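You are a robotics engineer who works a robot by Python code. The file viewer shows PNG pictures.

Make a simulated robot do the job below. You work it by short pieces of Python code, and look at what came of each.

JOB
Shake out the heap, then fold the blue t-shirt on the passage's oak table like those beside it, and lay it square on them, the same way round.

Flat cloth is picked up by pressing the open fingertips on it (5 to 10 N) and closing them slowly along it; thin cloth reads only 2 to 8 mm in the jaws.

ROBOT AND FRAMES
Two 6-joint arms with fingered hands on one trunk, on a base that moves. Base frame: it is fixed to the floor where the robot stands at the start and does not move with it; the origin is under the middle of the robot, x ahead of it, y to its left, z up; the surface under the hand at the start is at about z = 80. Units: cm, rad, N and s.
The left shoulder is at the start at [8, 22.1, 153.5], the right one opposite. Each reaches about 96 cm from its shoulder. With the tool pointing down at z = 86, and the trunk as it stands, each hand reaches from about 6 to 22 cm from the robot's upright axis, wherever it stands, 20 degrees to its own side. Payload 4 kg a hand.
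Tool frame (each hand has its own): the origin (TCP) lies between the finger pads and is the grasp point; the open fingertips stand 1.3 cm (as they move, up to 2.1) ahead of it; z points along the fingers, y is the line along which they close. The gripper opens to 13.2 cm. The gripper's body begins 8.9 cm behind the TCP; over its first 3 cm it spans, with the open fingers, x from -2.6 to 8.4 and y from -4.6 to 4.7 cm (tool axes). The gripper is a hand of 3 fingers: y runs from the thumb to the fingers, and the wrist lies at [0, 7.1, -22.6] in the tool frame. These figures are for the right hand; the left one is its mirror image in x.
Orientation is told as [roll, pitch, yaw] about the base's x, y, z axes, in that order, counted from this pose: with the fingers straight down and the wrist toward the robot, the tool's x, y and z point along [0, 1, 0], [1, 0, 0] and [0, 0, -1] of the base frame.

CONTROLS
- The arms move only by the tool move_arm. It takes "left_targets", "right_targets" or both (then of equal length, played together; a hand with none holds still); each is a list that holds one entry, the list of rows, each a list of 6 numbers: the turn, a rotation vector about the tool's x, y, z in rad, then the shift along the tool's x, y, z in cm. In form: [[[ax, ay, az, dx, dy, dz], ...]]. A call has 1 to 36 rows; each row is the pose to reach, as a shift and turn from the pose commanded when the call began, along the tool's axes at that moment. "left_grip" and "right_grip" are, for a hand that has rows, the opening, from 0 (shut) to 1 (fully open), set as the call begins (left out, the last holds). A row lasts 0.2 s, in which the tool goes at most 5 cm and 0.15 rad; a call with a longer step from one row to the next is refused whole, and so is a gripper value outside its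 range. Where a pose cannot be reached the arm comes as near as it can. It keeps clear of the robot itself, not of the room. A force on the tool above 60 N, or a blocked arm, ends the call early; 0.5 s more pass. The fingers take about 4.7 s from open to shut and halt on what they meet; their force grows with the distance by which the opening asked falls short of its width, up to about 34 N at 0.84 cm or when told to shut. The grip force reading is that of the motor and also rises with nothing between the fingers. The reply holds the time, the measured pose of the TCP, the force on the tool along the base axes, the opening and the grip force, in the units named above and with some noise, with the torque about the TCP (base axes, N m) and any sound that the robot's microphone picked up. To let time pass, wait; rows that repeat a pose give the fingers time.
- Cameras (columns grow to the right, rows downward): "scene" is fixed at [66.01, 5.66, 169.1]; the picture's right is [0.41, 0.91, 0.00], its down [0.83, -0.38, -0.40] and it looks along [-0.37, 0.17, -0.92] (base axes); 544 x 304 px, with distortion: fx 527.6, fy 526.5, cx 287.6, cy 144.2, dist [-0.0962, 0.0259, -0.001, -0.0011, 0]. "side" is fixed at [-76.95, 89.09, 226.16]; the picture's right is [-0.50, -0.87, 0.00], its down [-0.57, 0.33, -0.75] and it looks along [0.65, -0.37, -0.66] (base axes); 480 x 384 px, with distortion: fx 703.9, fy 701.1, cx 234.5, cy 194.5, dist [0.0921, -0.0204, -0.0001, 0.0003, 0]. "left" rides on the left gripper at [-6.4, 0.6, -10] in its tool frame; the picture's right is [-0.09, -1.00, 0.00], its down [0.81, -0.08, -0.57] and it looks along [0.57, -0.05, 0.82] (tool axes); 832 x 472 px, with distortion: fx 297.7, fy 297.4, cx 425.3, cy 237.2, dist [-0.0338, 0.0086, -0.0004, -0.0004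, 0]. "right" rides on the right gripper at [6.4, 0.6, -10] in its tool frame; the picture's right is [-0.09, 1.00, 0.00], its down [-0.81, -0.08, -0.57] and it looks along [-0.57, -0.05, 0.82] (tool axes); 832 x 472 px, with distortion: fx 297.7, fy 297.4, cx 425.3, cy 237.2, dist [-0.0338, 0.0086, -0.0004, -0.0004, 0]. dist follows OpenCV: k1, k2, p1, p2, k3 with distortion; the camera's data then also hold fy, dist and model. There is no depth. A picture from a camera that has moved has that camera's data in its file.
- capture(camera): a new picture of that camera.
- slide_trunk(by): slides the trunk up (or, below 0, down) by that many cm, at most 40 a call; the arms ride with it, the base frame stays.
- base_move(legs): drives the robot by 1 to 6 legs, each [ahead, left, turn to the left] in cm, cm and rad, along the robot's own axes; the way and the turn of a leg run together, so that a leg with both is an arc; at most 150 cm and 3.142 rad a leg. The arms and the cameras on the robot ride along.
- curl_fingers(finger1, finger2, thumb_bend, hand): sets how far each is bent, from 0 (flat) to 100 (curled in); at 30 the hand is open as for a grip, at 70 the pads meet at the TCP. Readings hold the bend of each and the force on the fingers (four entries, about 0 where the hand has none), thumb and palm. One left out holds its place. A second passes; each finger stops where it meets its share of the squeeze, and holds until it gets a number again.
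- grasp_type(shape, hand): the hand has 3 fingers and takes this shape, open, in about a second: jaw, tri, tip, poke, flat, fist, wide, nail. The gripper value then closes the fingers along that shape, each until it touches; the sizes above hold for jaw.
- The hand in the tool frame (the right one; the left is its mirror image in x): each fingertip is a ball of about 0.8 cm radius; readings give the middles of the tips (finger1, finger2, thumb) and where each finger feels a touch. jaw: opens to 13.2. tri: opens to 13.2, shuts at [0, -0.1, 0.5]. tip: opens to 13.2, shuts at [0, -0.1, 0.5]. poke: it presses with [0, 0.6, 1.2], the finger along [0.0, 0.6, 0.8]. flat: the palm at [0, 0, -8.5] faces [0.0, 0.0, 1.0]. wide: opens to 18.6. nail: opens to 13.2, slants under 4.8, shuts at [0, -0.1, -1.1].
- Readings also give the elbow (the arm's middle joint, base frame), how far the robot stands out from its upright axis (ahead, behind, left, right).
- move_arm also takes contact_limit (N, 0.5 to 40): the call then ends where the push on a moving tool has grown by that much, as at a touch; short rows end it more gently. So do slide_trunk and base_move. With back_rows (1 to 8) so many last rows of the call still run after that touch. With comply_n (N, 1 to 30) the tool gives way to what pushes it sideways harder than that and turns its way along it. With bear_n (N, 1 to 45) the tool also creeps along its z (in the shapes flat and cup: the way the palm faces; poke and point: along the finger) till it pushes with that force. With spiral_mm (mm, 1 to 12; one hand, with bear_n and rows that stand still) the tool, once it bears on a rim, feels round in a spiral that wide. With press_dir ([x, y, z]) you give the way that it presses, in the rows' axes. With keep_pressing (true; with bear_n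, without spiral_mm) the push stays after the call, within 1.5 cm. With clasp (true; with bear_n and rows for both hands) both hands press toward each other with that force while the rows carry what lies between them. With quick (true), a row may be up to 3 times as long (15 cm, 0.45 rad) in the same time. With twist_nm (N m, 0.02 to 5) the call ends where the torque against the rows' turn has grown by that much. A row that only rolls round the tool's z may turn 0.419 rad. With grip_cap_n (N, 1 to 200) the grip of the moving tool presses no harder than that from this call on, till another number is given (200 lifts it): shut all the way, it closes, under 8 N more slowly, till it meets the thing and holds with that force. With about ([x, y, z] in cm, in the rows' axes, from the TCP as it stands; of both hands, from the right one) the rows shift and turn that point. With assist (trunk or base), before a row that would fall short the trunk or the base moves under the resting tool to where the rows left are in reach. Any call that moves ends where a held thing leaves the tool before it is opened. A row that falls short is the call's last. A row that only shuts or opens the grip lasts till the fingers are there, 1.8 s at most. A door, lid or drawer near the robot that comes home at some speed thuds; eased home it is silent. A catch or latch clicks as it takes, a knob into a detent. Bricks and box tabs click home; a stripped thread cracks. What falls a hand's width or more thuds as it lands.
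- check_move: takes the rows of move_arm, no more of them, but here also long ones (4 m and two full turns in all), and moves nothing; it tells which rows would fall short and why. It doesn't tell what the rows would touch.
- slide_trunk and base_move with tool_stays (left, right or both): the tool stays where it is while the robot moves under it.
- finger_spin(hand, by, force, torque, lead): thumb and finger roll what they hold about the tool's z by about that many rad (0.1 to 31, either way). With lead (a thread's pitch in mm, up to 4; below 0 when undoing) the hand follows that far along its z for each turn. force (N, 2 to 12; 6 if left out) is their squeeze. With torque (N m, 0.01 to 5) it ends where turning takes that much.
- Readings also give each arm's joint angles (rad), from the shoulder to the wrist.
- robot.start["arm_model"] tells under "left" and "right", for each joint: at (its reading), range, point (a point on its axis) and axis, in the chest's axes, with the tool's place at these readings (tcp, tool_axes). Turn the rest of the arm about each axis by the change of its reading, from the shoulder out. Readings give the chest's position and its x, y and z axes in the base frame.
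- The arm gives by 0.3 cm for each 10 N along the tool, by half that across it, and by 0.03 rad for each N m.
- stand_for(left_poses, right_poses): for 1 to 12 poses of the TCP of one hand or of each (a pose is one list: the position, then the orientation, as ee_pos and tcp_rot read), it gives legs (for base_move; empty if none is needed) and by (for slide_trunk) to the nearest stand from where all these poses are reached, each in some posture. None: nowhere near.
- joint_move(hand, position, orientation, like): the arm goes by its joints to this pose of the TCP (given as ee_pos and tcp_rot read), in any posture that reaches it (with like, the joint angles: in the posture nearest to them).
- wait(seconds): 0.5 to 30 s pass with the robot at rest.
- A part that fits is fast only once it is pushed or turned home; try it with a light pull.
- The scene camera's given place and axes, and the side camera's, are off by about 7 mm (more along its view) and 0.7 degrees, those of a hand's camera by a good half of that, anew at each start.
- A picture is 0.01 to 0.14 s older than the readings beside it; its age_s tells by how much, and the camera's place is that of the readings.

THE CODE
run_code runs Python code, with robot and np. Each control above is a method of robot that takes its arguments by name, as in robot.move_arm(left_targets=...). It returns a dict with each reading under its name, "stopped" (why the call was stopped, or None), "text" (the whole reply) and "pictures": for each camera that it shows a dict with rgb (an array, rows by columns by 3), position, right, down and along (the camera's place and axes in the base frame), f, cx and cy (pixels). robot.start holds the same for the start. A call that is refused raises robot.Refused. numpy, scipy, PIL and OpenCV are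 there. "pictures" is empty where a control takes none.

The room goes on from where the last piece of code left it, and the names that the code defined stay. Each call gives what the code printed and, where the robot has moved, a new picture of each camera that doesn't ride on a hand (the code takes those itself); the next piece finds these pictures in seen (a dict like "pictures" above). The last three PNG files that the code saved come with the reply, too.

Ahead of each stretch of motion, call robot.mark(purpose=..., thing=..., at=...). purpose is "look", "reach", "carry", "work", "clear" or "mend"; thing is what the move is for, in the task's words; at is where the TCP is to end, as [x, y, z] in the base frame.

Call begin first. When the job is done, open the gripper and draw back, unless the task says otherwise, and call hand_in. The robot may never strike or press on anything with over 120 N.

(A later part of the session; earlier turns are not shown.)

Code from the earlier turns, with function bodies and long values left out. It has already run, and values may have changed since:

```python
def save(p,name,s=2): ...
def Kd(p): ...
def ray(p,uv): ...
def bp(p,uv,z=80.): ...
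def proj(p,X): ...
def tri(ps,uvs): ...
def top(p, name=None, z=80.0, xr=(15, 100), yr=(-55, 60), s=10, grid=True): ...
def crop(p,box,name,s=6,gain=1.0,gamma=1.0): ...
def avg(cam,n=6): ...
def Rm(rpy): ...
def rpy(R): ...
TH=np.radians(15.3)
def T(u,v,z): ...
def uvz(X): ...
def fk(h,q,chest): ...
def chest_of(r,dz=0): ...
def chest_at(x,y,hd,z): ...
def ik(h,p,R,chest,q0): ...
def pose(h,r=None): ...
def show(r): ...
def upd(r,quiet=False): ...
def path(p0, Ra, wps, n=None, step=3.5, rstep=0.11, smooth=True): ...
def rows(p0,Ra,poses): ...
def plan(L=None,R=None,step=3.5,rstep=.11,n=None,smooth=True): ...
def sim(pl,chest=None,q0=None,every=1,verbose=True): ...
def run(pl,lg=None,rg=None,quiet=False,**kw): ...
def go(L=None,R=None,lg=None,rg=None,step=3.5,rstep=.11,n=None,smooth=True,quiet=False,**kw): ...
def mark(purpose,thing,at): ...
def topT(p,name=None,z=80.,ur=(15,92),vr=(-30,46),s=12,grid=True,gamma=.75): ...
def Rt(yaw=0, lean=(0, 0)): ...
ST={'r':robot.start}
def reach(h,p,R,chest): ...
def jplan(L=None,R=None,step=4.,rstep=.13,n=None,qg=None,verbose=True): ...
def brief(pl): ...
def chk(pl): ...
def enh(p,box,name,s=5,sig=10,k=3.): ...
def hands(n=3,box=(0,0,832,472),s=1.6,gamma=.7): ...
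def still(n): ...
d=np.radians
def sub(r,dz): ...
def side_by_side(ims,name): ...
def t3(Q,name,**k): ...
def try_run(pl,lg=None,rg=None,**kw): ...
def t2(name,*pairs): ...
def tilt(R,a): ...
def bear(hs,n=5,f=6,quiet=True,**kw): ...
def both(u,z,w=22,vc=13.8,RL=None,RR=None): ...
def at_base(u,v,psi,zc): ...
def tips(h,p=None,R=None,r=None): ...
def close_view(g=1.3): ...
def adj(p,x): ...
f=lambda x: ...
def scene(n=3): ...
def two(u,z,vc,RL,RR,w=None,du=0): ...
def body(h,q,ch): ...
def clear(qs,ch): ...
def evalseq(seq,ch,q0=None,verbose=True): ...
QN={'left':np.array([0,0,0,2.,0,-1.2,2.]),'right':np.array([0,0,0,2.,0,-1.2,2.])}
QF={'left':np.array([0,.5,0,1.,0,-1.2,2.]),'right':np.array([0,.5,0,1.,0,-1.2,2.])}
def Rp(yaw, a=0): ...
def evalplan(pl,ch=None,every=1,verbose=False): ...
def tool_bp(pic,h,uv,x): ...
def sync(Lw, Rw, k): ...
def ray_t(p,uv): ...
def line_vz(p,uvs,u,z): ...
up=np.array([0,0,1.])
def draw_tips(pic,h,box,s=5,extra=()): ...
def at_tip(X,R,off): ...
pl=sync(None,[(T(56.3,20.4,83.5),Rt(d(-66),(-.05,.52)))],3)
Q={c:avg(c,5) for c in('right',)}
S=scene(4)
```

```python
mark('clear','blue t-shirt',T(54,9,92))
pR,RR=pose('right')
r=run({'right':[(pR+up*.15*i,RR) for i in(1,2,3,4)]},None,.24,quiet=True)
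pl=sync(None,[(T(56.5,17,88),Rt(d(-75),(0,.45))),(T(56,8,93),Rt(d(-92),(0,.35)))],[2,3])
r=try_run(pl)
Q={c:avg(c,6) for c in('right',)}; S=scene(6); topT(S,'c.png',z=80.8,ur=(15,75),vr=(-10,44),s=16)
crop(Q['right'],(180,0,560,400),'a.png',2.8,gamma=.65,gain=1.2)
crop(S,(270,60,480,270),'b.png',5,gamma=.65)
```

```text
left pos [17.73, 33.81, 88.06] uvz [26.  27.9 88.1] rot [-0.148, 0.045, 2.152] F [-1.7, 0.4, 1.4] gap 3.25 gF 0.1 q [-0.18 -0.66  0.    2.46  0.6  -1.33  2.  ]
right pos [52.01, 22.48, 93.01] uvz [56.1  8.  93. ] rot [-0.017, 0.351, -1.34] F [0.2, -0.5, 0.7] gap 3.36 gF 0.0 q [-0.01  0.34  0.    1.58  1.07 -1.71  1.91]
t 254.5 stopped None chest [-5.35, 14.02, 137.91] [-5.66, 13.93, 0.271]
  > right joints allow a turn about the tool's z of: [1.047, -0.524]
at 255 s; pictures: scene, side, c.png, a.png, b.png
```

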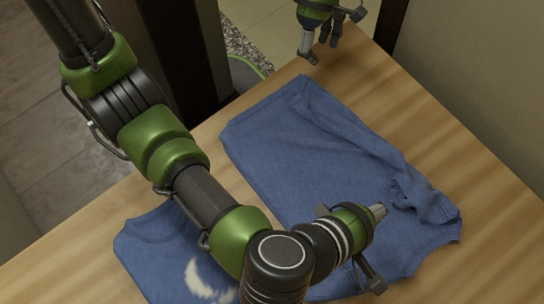

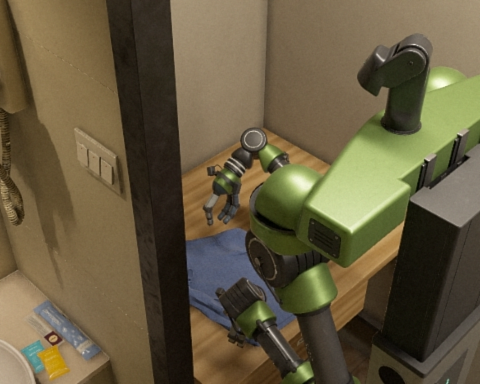

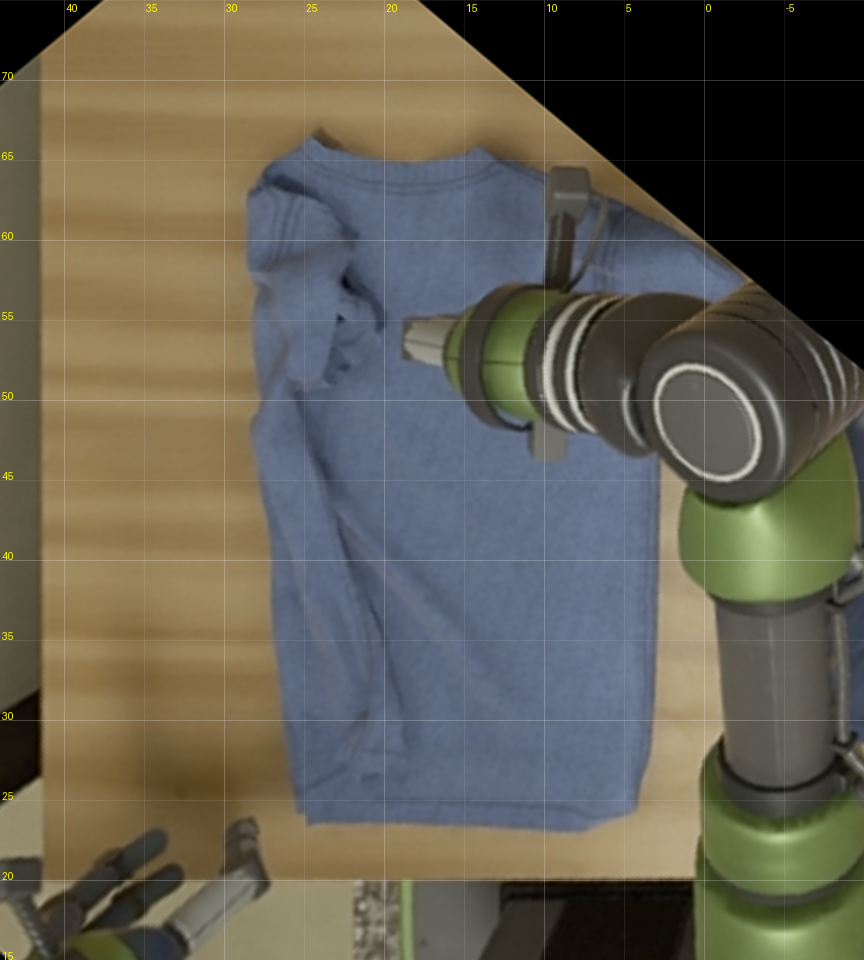

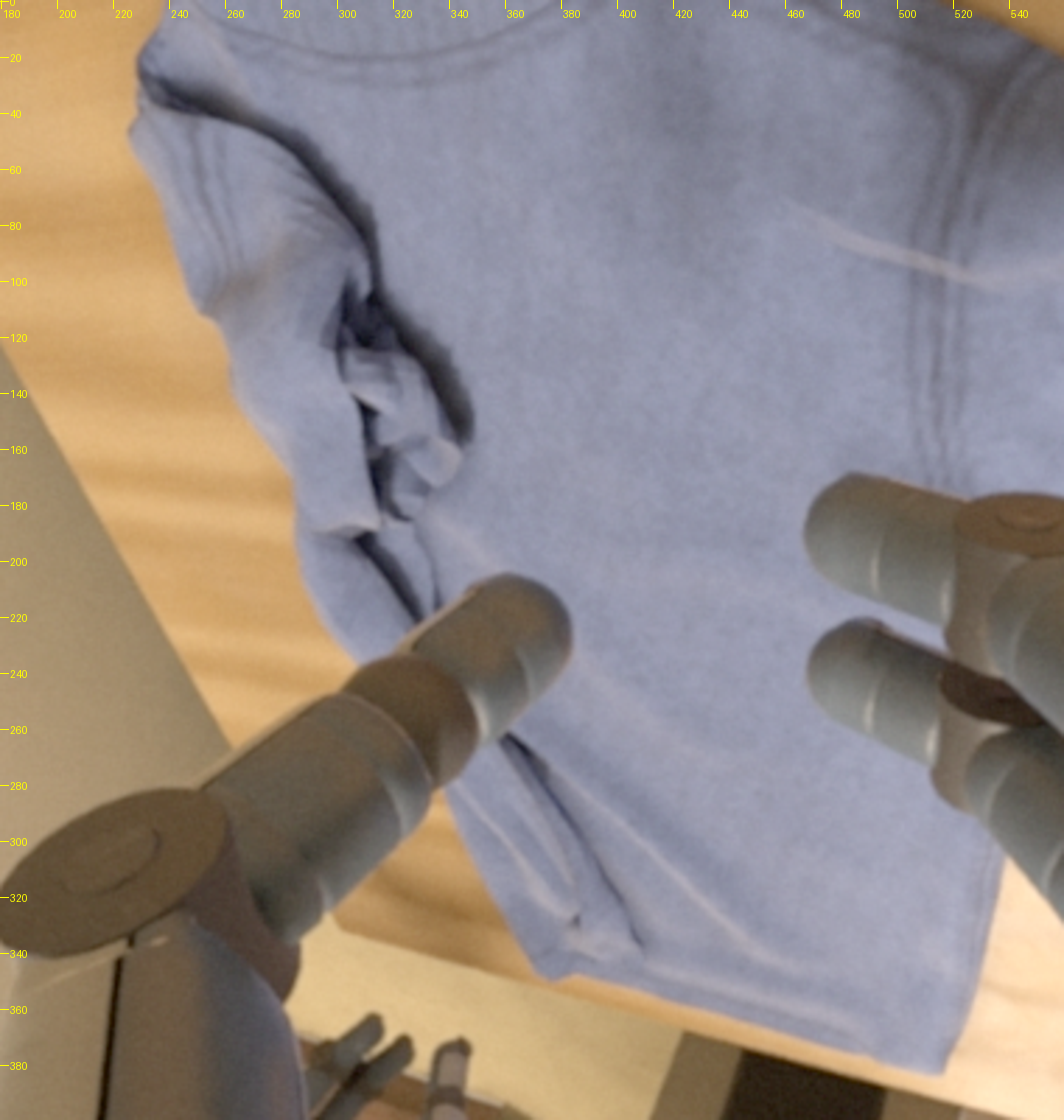

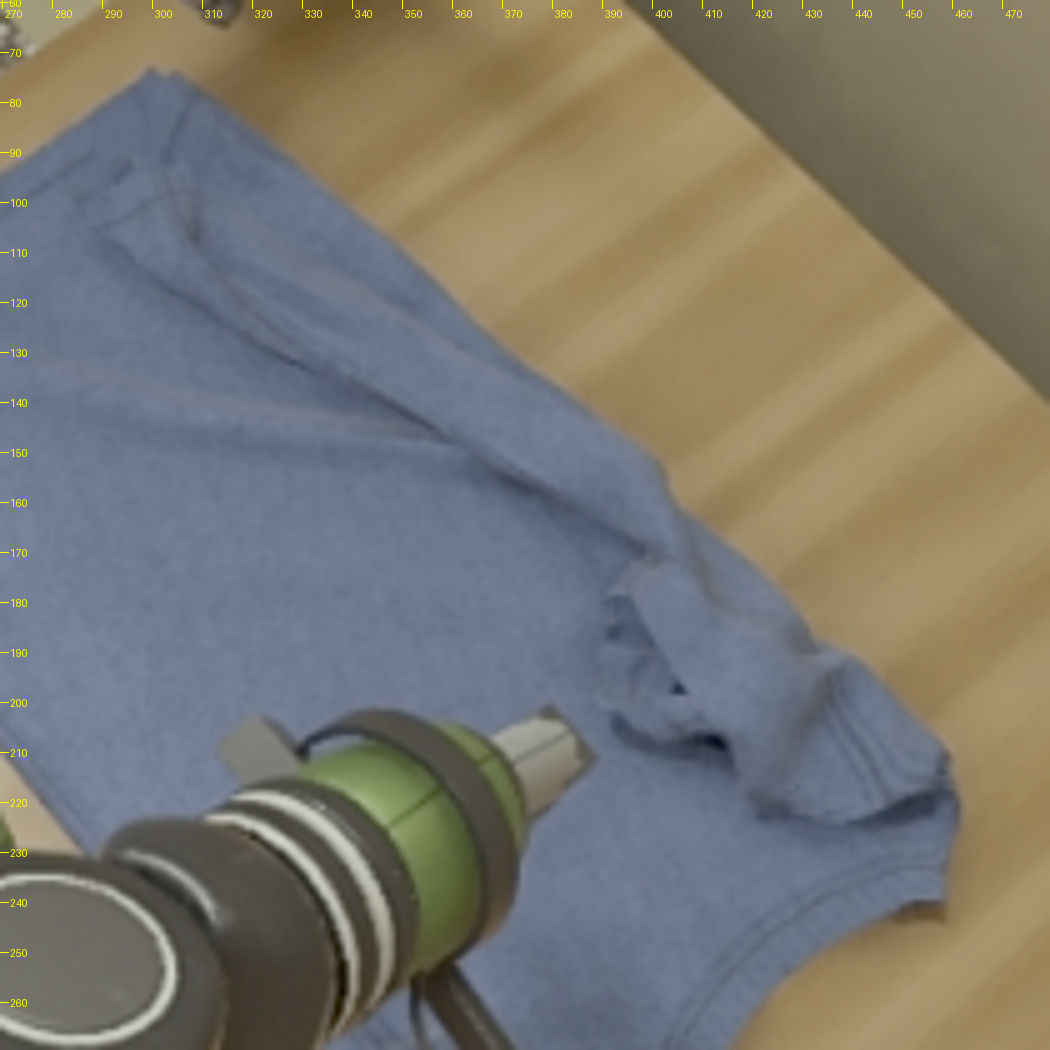

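```python
Qg=Q; Sg=S
def body(h,q,ch):
    p,R,J=fk(h,q,ch); sx=1 if h=='right' else -1
    P=[];r=[]
    def seg(a,b,ra,n=6):
        for t in np.linspace(0,1,n): P.append(a+(b-a)*t); r.append(ra)
    seg(J[2],J[3],7);seg(J[3],J[4],6.5,3);seg(J[4],J[5],5.2);seg(J[5],J[6],5.8,3)
    seg(J[6],p+R@np.array([0,0,-12]),4.6,4)
    W=lambda *a:p+R@np.array(a,float)
    for x,sy in((0,-1),(1.2,1),(-1.2,1)):
        seg(W(x,sy*3,-10),W(x,sy*5.2,-4.8),1.2,4); seg(W(x,sy*5.2,-4.8),W(x,sy*.8,.5),1.,5)
    seg(W(sx*3,0,-12),W(sx*6.9,.6,-11),1.,3); P.append(W(sx*6.9,.6,-11));r.append(2.3)
    Rz=np.array([[np.cos(TH),np.sin(TH),0],[-np.sin(TH),np.cos(TH),0],[0,0,1]])
    return np.array(P)@Rz.T,np.array(r)
ch=chest_of(ST['r'])
for yl,ll in[(150,(.25,-.15)),(150,(.0,-.15)),(135,(.2,-.05)),(160,(.25,-.2)),(150,(.25,-.25))]:
  for yr,lr in[(-90,(0,.6)),(-110,(0,.6)),(-70,(0,.7))]:
    print(yl,ll,yr,lr,end=' ')
    evalseq([{'left':(T(56,26.8,81.8),Rt(d(yl),ll)),'right':(T(55,20.3,82.3),Rt(d(yr),lr))}],ch,{'left':QF['left'],'right':np.array(ST['r']['right_joint angles'])})
```

```text
150 (0.25, -0.15) -90 (0, 0.6) {'l': 0.0, 'r': 0.0} {'arms': 2.3, 'wall': 1.1, 'stack': 6.3, 'table': 7.4} [-0.09  0.02  1.69  0.5  -0.83  2.54] [-0.18  0.34  1.14  1.31 -1.37  1.53]
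150 (0.25, -0.15) -110 (0, 0.6) {'l': 0.0, 'r': 0.0} {'arms': 1.8, 'wall': 1.1, 'stack': 5.9, 'table': 7.4} [-0.09  0.02  1.69  0.5  -0.83  2.54] [-0.19  0.26  1.25  1.27 -1.15  1.85]
150 (0.25, -0.15) -70 (0, 0.7) {'l': 0.0, 'r': 0.0} {'arms': 2.9, 'wall': 1.1, 'stack': 5.1, 'table': 6.7} [-0.09  0.02  1.69  0.5  -0.83  2.54] [-0.15  0.43  0.95  1.36 -1.6   1.14]
150 (0.0, -0.15) -90 (0, 0.6) {'l': 0.0, 'r': 0.0} {'arms': 2.3, 'wall': -0.1, 'stack': 6.3, 'table': 7.4} [-0.08  0.16  1.58  0.45 -1.09  2.67] [-0.18  0.34  1.14  1.31 -1.37  1.53]
150 (0.0, -0.15) -110 (0, 0.6) {'l': 0.0, 'r': 0.0} {'arms': 2.6, 'wall': -0.1, 'stack': 5.9, 'table': 7.4} [-0.08  0.16  1.58  0.45 -1.09  2.67] [-0.19  0.26  1.25  1.27 -1.15  1.85]
150 (0.0, -0.15) -70 (0, 0.7) {'l': 0.0, 'r': 0.0} {'arms': 3.0, 'wall': -0.1, 'stack': 5.1, 'table': 6.7} [-0.08  0.16  1.58  0.45 -1.09  2.67] [-0.15  0.43  0.95  1.36 -1.6   1.14]
135 (0.2, -0.05) -90 (0, 0.6) {'l': 0.0, 'r': 0.0} {'arms': 1.1, 'wall': 0.5, 'stack': 6.3, 'table': 7.4} [-0.1   0.07  1.66  0.53 -1.01  2.3 ] [-0.18  0.34  1.14  1.31 -1.37  1.53]
135 (0.2, -0.05) -110 (0, 0.6) {'l': 0.0, 'r': 0.0} {'arms': 0.2, 'wall': 0.5, 'stack': 5.9, 'table': 7.4} [-0.1   0.07  1.66  0.53 -1.01  2.3 ] [-0.19  0.26  1.25  1.27 -1.15  1.85]
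135 (0.2, -0.05) -70 (0, 0.7) {'l': 0.0, 'r': 0.0} {'arms': 2.0, 'wall': 0.5, 'stack': 5.1, 'table': 6.7} [-0.1   0.07  1.66  0.53 -1.01  2.3 ] [-0.15  0.43  0.95  1.36 -1.6   1.14]
160 (0.25, -0.2) -90 (0, 0.6) {'l': 0.0, 'r': 0.0} {'arms': 2.7, 'wall': 1.4, 'stack': 6.3, 'table': 7.4} [-0.1   0.    1.7   0.42 -0.76  2.77] [-0.18  0.34  1.14  1.31 -1.37  1.53]
160 (0.25, -0.2) -110 (0, 0.6) {'l': 0.0, 'r': 0.0} {'arms': 2.8, 'wall': 1.4, 'stack': 5.9, 'table': 7.4} [-0.1   0.    1.7   0.42 -0.76  2.77] [-0.19  0.26  1.25  1.27 -1.15  1.85]
160 (0.25, -0.2) -70 (0, 0.7) {'l': 0.0, 'r': 0.0} {'arms': 2.8, 'wall': 1.4, 'stack': 5.1, 'table': 6.7} [-0.1   0.    1.7   0.42 -0.76  2.77] [-0.15  0.43  0.95  1.36 -1.6   1.14]
150 (0.25, -0.25) -90 (0, 0.6) {'l': 0.0, 'r': 0.0} {'arms': 2.9, 'wall': 0.4, 'stack': 6.3, 'table': 7.4} [-0.04  0.01  1.67  0.66 -0.83  2.46] [-0.18  0.34  1.14  1.31 -1.37  1.53]
150 (0.25, -0.25) -110 (0, 0.6) {'l': 0.0, 'r': 0.0} {'arms': 2.3, 'wall': 0.4, 'stack': 5.9, 'table': 7.4} [-0.04  0.01  1.67  0.66 -0.83  2.46] [-0.19  0.26  1.25  1.27 -1.15  1.85]
150 (0.25, -0.25) -70 (0, 0.7) {'l': 0.0, 'r': 0.0} {'arms': 3.0, 'wall': 0.4, 'stack': 5.1, 'table': 6.7} [-0.04  0.01  1.67  0.66 -0.83  2.46] [-0.15  0.43  0.95  1.36 -1.6   1.14]
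at 255 s; pictures: none, as the robot has not moved
```

```python
print(uvz(np.r_[ST['r']['robot x, y, heading'][:2],0]))
for vb in(10,8):
  ch2=at_base(-1.5,vb,0,138)
  for yl,ll in[(150,(.25,-.1)),(160,(.2,-.1)),(165,(.2,-.15))]:
    print(vb,yl,ll,end=' ')
    evalseq([{'left':(T(56,26.8,81.8),Rt(d(yl),ll)),'right':(T(55,20.3,82.3),Rt(d(-90),(0,.6)))}],ch2,{'left':QF['left'],'right':np.array(ST['r']['right_joint angles'])})
  print(' right flap, left far')
  seq=[{'right':(T(27.,3.8,81.5),Rp(-110)),'left':(T(60,3,81.5),Rp(140))},
         {'right':(T(27.,9,86),Rt(d(-100),(0,-.2))),'left':(T(60,10,87),Rt(d(130),(0,-.3)))},
         {'right':(T(27.,14.5,83),Rt(d(-85),(0,-.55))),'left':(T(60,17,83),Rt(d(120),(0,-.6)))}]
  evalseq(seq,ch2,{'right':QN['left'],'left':QF['right']})
  print(' right flap, right far')
  seq=[{'left':(T(27.,3.8,81.5),Rp(110)),'right':(T(60,3,81.5),Rp(-140))},
         {'left':(T(27.,9,86),Rt(d(100),(0,-.2))),'right':(T(60,10,87),Rt(d(-130),(0,-.3)))},
         {'left':(T(27.,14.5,83),Rt(d(95),(0,-.55))),'right':(T(60,17,83),Rt(d(-120),(0.1,-.5)))}]
  evalseq(seq,ch2,{'left':QN['left'],'right':QF['right']})
crop(Qg['right'],(440,0,832,260),'a.png',3,gamma=.65,gain=1.2)
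```

```text
[-1.8 14.9  0. ]
10 150 (0.25, -0.1) {'l': 0.0, 'r': 0.0} {'arms': 1.8, 'wall': 3.5, 'stack': 6.3, 'table': 7.4} [ 0.01  0.01  1.7   0.54 -0.89  2.43] [-0.28  0.38  1.07  1.32 -1.27  1.53]
10 160 (0.2, -0.1) {'l': 0.0, 'r': 0.0} {'arms': 1.8, 'wall': 4.3, 'stack': 6.3, 'table': 7.4} [-0.02  0.02  1.7   0.37 -0.87  2.71] [-0.28  0.38  1.07  1.32 -1.27  1.53]
10 165 (0.2, -0.15) {'l': 0.0, 'r': 0.0} {'arms': 2.2, 'wall': 4.1, 'stack': 6.3, 'table': 7.4} [-0.    0.02  1.7   0.36 -0.85  2.81] [-0.28  0.38  1.07  1.32 -1.27  1.53]
 right flap, left far
{'r': 0.0, 'l': 0.0} {'arms': 6.5, 'wall': 10.8, 'stack': 1.1, 'table': 8.7} [-0.47 -0.47  2.18  0.49 -1.21  2.33] [-0.47  0.46  1.16  0.19 -0.94  2.85]
{'r': 0.0, 'l': 0.0} {'arms': 5.4, 'wall': 6.7, 'stack': 8.5, 'table': 13.0} [-0.76 -0.26  2.19  0.27 -1.51  2.54] [-0.2   0.34  1.42  0.72 -1.14  2.45]
{'r': 0.0, 'l': 0.0} {'arms': 0.0, 'wall': 1.2, 'stack': 12.9, 'table': 8.1} [-0.98  0.03  1.8   0.13 -1.74  2.51] [ 0.06  0.36  1.14  1.25 -1.27  1.9 ]
 right flap, right far
{'l': 0.0, 'r': 0.0} {'arms': 1.9, 'wall': 15.0, 'stack': 0.7, 'table': 8.7} [-0.86 -0.26  2.03  0.26 -1.12  2.75] [-0.22  0.32  1.37  0.34 -1.08  2.59]
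{'l': 0.0, 'r': 0.0} {'arms': 3.5, 'wall': 13.5, 'stack': 8.6, 'table': 13.0} [-0.53 -0.4   2.22  0.7  -1.24  2.26] [-0.45  0.48  1.31  0.04 -1.29  2.65]
{'l': 0.0, 'r': 0.0} {'arms': 8.2, 'wall': 3.7, 'stack': 14.9, 'table': 8.4} [ 0.01 -0.48  2.03  1.25 -1.52  1.62] [-0.62  0.63  0.91 -0.14 -1.12  2.63]
8 150 (0.25, -0.1) {'l': 0.0, 'r': 0.0} {'arms': 1.8, 'wall': 3.5, 'stack': 6.3, 'table': 7.4} [ 0.06  0.01  1.7   0.58 -0.91  2.37] [-0.31  0.4   1.04  1.33 -1.24  1.53]
8 160 (0.2, -0.1) {'l': 0.0, 'r': 0.0} {'arms': 1.8, 'wall': 4.6, 'stack': 6.3, 'table': 7.4} [ 0.04  0.02  1.7   0.42 -0.89  2.65] [-0.31  0.4   1.04  1.33 -1.24  1.53]
8 165 (0.2, -0.15) {'l': 0.0, 'r': 0.0} {'arms': 2.2, 'wall': 4.1, 'stack': 6.3, 'table': 7.4} [ 0.05  0.02  1.7   0.41 -0.87  2.74] [-0.31  0.4   1.04  1.33 -1.24  1.53]
 right flap, left far
{'r': 0.0, 'l': 0.0} {'arms': 5.7, 'wall': 12.1, 'stack': 1.1, 'table': 8.7} [-0.55 -0.44  2.17  0.45 -1.18  2.41] [-0.43  0.43  1.2   0.21 -0.96  2.82]
{'r': 0.0, 'l': 0.0} {'arms': 4.3, 'wall': 8.0, 'stack': 8.5, 'table': 13.0} [-0.81 -0.22  2.16  0.25 -1.5   2.58] [-0.16  0.33  1.43  0.74 -1.16  2.42]
{'r': 0.0, 'l': 0.0} {'arms': -1.0, 'wall': 1.2, 'stack': 12.6, 'table': 8.1} [-1.01  0.08  1.75  0.13 -1.73  2.54] [ 0.09  0.36  1.13  1.26 -1.31  1.88]
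 right flap, right far
{'l': 0.0, 'r': 0.0} {'arms': 2.8, 'wall': 16.1, 'stack': 0.7, 'table': 8.7} [-0.81 -0.3   2.06  0.29 -1.13  2.7 ] [-0.25  0.33  1.35  0.32 -1.06  2.63]
{'l': 0.0, 'r': 0.0} {'arms': 4.3, 'wall': 14.2, 'stack': 8.6, 'table': 13.0} [-0.46 -0.43  2.24  0.74 -1.29  2.2 ] [-0.48  0.5   1.26  0.03 -1.27  2.68]
{'l': 0.0, 'r': 0.0} {'arms': 9.3, 'wall': 3.7, 'stack': 14.9, 'table': 8.4} [ 0.11 -0.47  2.02  1.25 -1.62  1.59] [-0.65  0.68  0.82 -0.16 -1.09  2.67]
at 255 s; pictures: a.png
```

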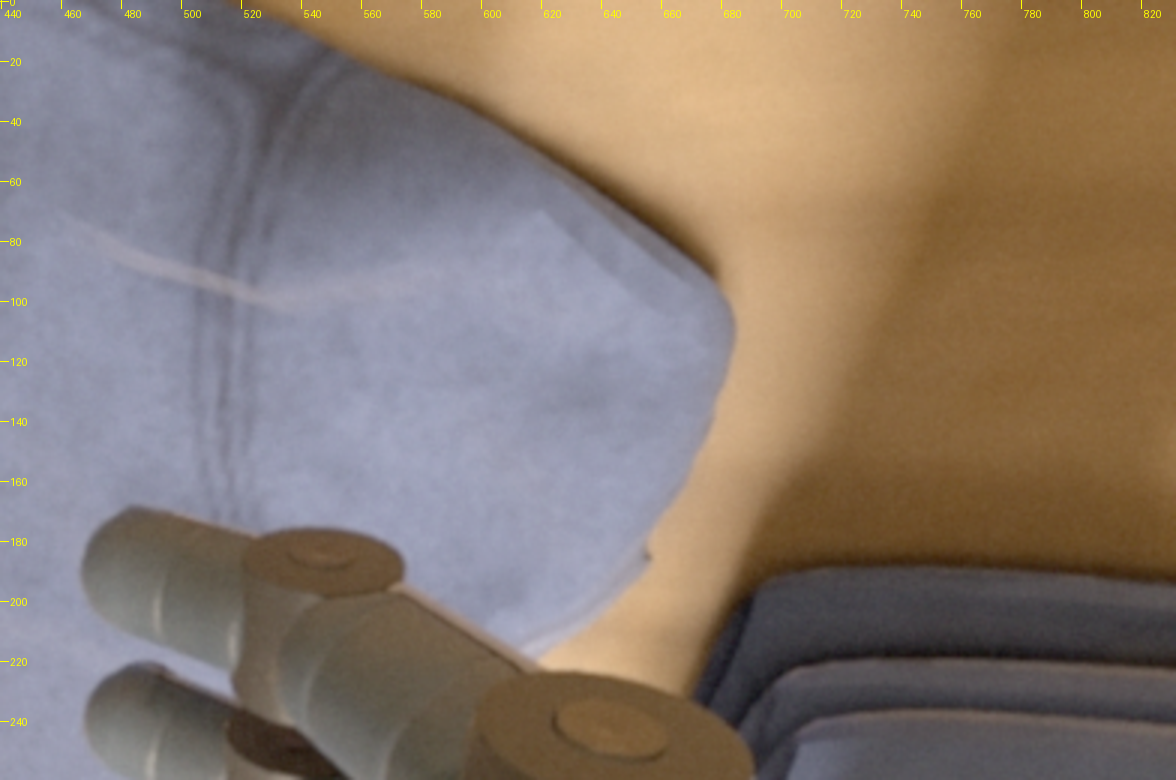

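```python
mark('mend','blue t-shirt',T(56,26.6,82))
r=upd(robot.base_move(legs=[[0.3,-5.4,0]]),True)
RLpin=Rt(d(160),(.2,-.14)); RRb=Rt(d(-90),(0,.6))
pl=plan(L=[(T(40,25,90),Rt(d(135),(.2,-.05))),(T(56,26.6,86.5),RLpin)],R=[(T(55.5,14,88),RRb)],step=3.8)
evalplan(pl)
r=try_run(pl,0.03,0.0)
Q={c:avg(c,6) for c in('left','right')}; S=scene(4)
side_by_side([crop(Q['left'],(280,0,660,400),None,2.2,gamma=.65,gain=1.25),crop(Q['right'],(220,0,600,400),None,2.2,gamma=.65,gain=1.25)],'a.png')
print(uvz(Q['left']['position']),uvz(Q['right']['position']))
```

```text
rows 10 ikerr 0.00 {'arms': 7.4, 'wall': 4.0, 'stack': 6.8, 'table': 13.1} q [ 0.    0.03  1.83  0.39 -1.    2.75] [-0.15  0.32  1.33  1.28 -1.44  1.69]
left pos [47.02, 40.44, 86.57] uvz [56.  26.6 86.6] rot [0.065, 0.232, 3.065] F [-0.9, 0.5, 1.0] gap 0.42 gF 0.0 q [ 0.    0.02  0.    1.85  0.39 -1.01  2.75]
right pos [49.84, 28.07, 87.96] uvz [55.5 13.9 88. ] rot [0.005, 0.597, -1.299] F [0.4, -0.9, 2.3] gap 0.0 gF 2.9 q [-0.16  0.3   0.    1.37  1.28 -1.44  1.7 ]
t 258.9 stopped None chest [-3.56, 9.02, 137.91] [-4.07, 9.32, 0.267]
  > left joints allow a turn about the tool's z of: [1.745, -0.175]
  > right joints allow a turn about the tool's z of: [1.047, -0.873]
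[55.8 34.2 95.7] [61.9  7.9 96. ]
at 259 s; pictures: scene, side, a.png
```

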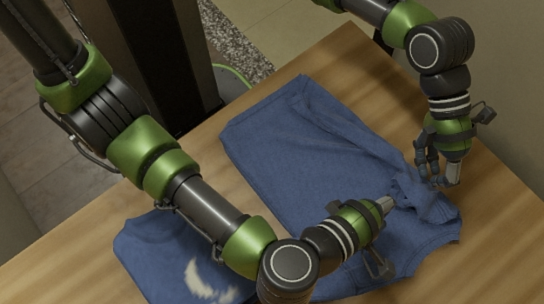

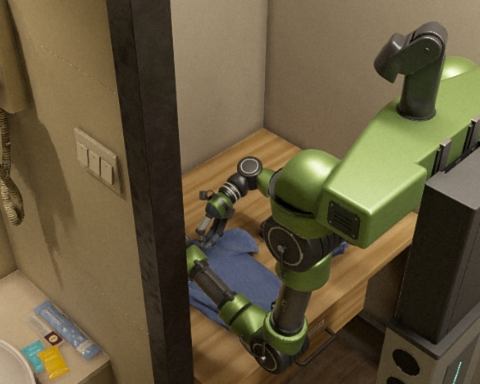

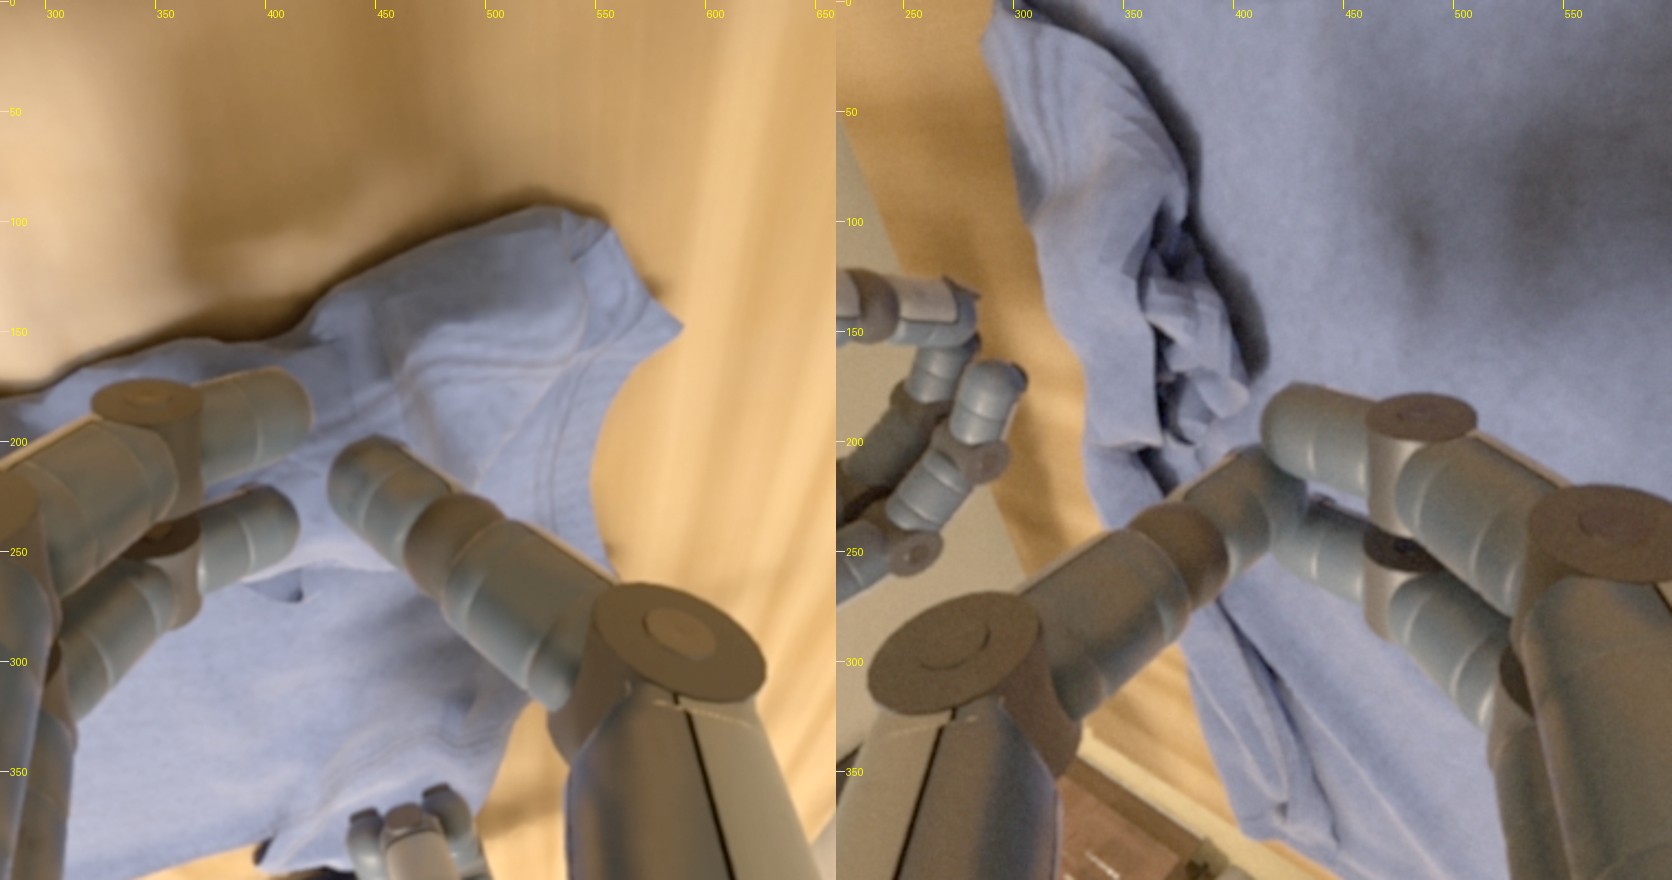

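```python
G,H=Qg['right'],Q['right']
for n,a,b in[('cuff tip',(344,163),(406,178)),('arch L',(303,138),(360,142)),('arch top',(318,124),(380,127)),('hole',(323,184),(380,200)),('root low',(314,187),(367,201)),('top edge',(313,95),(378,92)),('notch',(256,114),(308,102))]:
    t2(n,(G,a),(H,b))
t2('seam kink',(Q['left'],(458,170)),(H,(312,92)))
t2('neck',(Q['left'],(590,147)),(S,(458,240)))
side_by_side([topT(Q['left'],None,z=80.8,ur=(44,70),vr=(16,34),s=30),topT(H,None,z=82.3,ur=(44,70),vr=(12,32),s=30)],'a.png')
crop(H,(290,60,440,230),'b.png',7,gamma=.7,gain=1.2)
```

```text
cuff tip [53.8 20.1 81.7] [0.01, 0.01]
arch L [56.6 22.1 83.2] [0.03, 0.03]
arch top [57.6 20.2 83.2] [0.02, 0.02]
hole [52.1 22.3 82.5] [0.14, 0.14]
root low [51.9 23.4 82.7] [0.06, 0.06]
top edge [59.9 18.3 85. ] [0.09, 0.09]
notch [58.8 25.9 83.4] [0.07, 0.07]
seam kink [59.  26.1 82.7] [0.33, 0.33]
neck [66.6 24.1 81.8] [0.14, 0.14]
at 259 s; pictures: a.png, b.png
```

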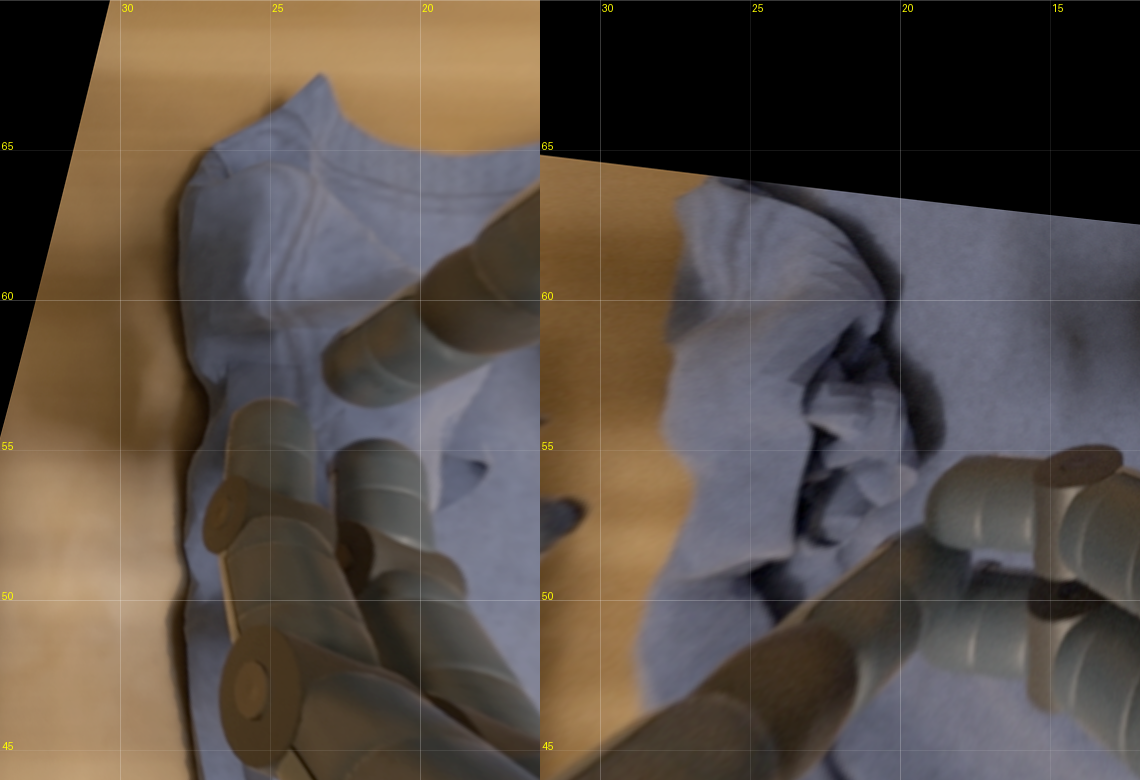

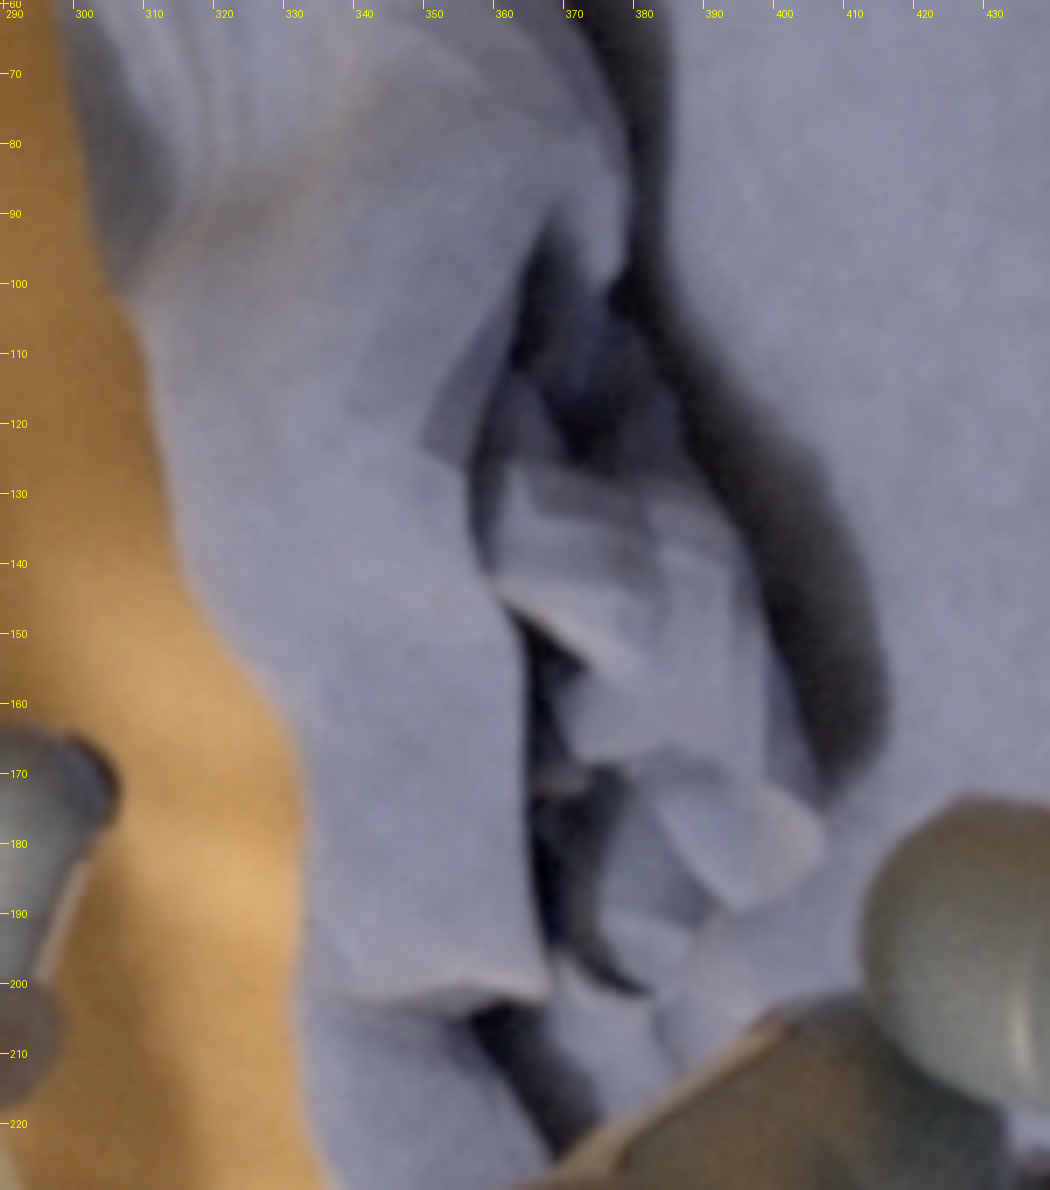

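```python
RLpin=Rt(d(162),(.08,-.06))
fo=(0,.45,.5)
pl=sync([(T(54.8,26.9,84.2),RLpin),(T(54.8,26.9,82.5),RLpin)],[(T(55.6,17,86.3),RRb),at_tip((56,19.6,85.3),RRb,fo)],[2,3])
evalplan(pl)
r=try_run(pl,quiet=True)
r=bear(['left'],4,5,quiet=False)
print(tips('left'),tips('right'))
Q={c:avg(c,6) for c in('left','right')}
side_by_side([crop(Q['left'],(280,0,660,400),None,2.2,gamma=.65,gain=1.25),crop(Q['right'],(220,0,600,400),None,2.2,gamma=.65,gain=1.25)],'a.png')
```

```text
rows 5 ikerr 0.00 {'arms': 1.1, 'wall': 4.2, 'stack': 7.8, 'table': 9.6} q [-0.03  0.05  1.73  0.26 -1.03  2.82] [-0.26  0.37  1.2   1.29 -1.31  1.65]
left pos [45.76, 40.34, 82.17] uvz [54.8 26.8 82.2] rot [0.03, 0.098, 3.101] F [-0.8, 1.3, 1.1] gap 0.34 gF 0.1 q [-0.04  0.04  0.    1.74  0.25 -1.02  2.84]
right pos [48.84, 33.76, 86.02] uvz [56.  19.7 86. ] rot [-0.004, 0.602, -1.302] F [0.7, -0.6, 1.7] gap 0.0 gF 3.3 q [-0.26  0.36  0.    1.22  1.29 -1.32  1.66]
t 261.6 stopped None chest [-3.57, 9.03, 137.91] [-4.07, 9.32, 0.267]
  > left joints allow a turn about the tool's z of: [1.745, 0.0]
[[54.2 28.3 81.6]
 [53.5 25.9 81.5]
 [55.9 26.5 81.9]] [[57.2 19.6 85.4]
 [54.8 19.7 85.4]
 [56.  20.3 86.1]]
at 262 s; pictures: scene, side, a.png
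```

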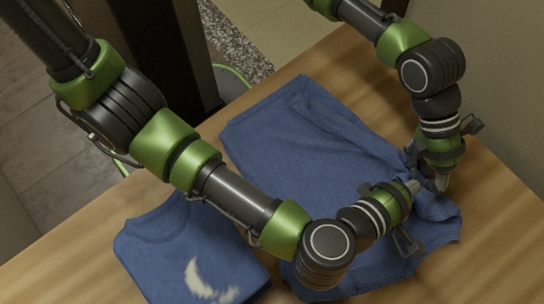

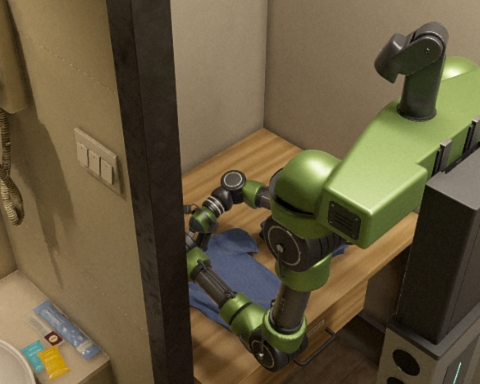

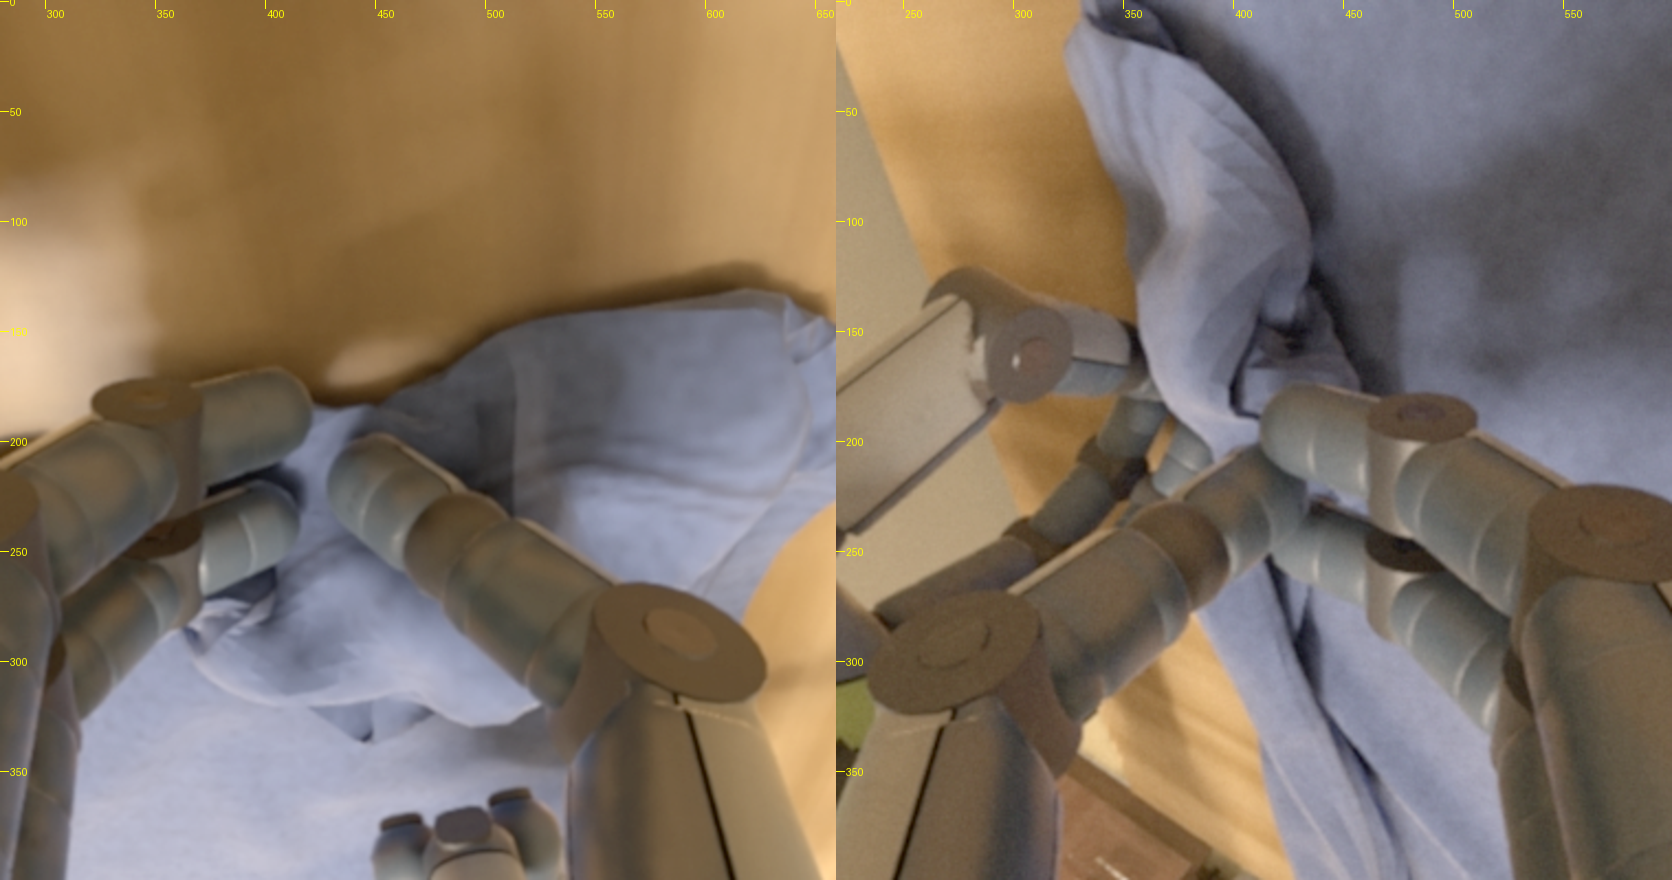

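```python
r=bear(['left'],5,5,quiet=False)
pl=sync(None,[at_tip((56,20.7,83.4),RRb,fo),at_tip((56,19.8,82.3),RRb,fo),at_tip((55.8,17.5,81.85),RRb,fo),at_tip((55.5,14.5,81.8),RRb,fo)],[2,2,3,3])
evalplan(pl)
if ST['r']['left_force'][2]>2.5:
    r=try_run(pl); print(tips('right'))
Q={c:avg(c,6) for c in('left','right')}
side_by_side([crop(Q['left'],(280,50,660,450),None,2.2,gamma=.65,gain=1.25),crop(Q['right'],(200,0,580,400),None,2.2,gamma=.65,gain=1.25)],'a.png')
```

```text
left pos [45.86, 40.33, 81.89] uvz [54.9 26.8 81.9] rot [0.03, 0.098, 3.101] F [-1.3, 1.7, 2.9] gap 0.39 gF 0.0 q [-0.04  0.04  0.    1.73  0.25 -1.01  2.83]
right pos [48.83, 33.76, 86.03] uvz [56.  19.7 86. ] rot [-0.004, 0.602, -1.302] F [0.5, -1.0, 1.9] gap 0.0 gF 3.3 q [-0.26  0.36  0.    1.22  1.29 -1.32  1.66]
t 262.8 stopped None chest [-3.59, 9.02, 137.91] [-4.07, 9.32, 0.267]
  > left joints allow a turn about the tool's z of: [1.745, 0.0]
rows 10 ikerr 0.00 {'arms': 0.4, 'wall': 4.5, 'stack': 4.9, 'table': 7.6} q [-0.04  0.05  1.71  0.26 -1.01  2.83] [-0.17  0.34  1.14  1.31 -1.38  1.53]
left pos [45.86, 40.31, 81.87] uvz [54.9 26.8 81.9] rot [0.031, 0.098, 3.101] F [-1.2, 1.9, 3.5] gap 0.39 gF 0.0 q [-0.04  0.04  0.    1.73  0.25 -1.01  2.83]
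right pos [49.64, 28.75, 82.47] uvz [55.5 14.6 82.5] rot [-0.003, 0.602, -1.311] F [0.3, -0.7, 1.6] gap 0.0 gF 3.4 q [-0.17  0.32  0.    1.18  1.31 -1.38  1.55]
t 265.4 stopped None chest [-3.6, 9.01, 137.91] [-4.07, 9.32, 0.267]
  > right joints allow a turn about the tool's z of: [1.047, -1.396]
[[56.7 14.6 81.8]
 [54.3 14.7 81.8]
 [55.4 15.1 82.6]]
at 265 s; pictures: scene, side, a.png
```

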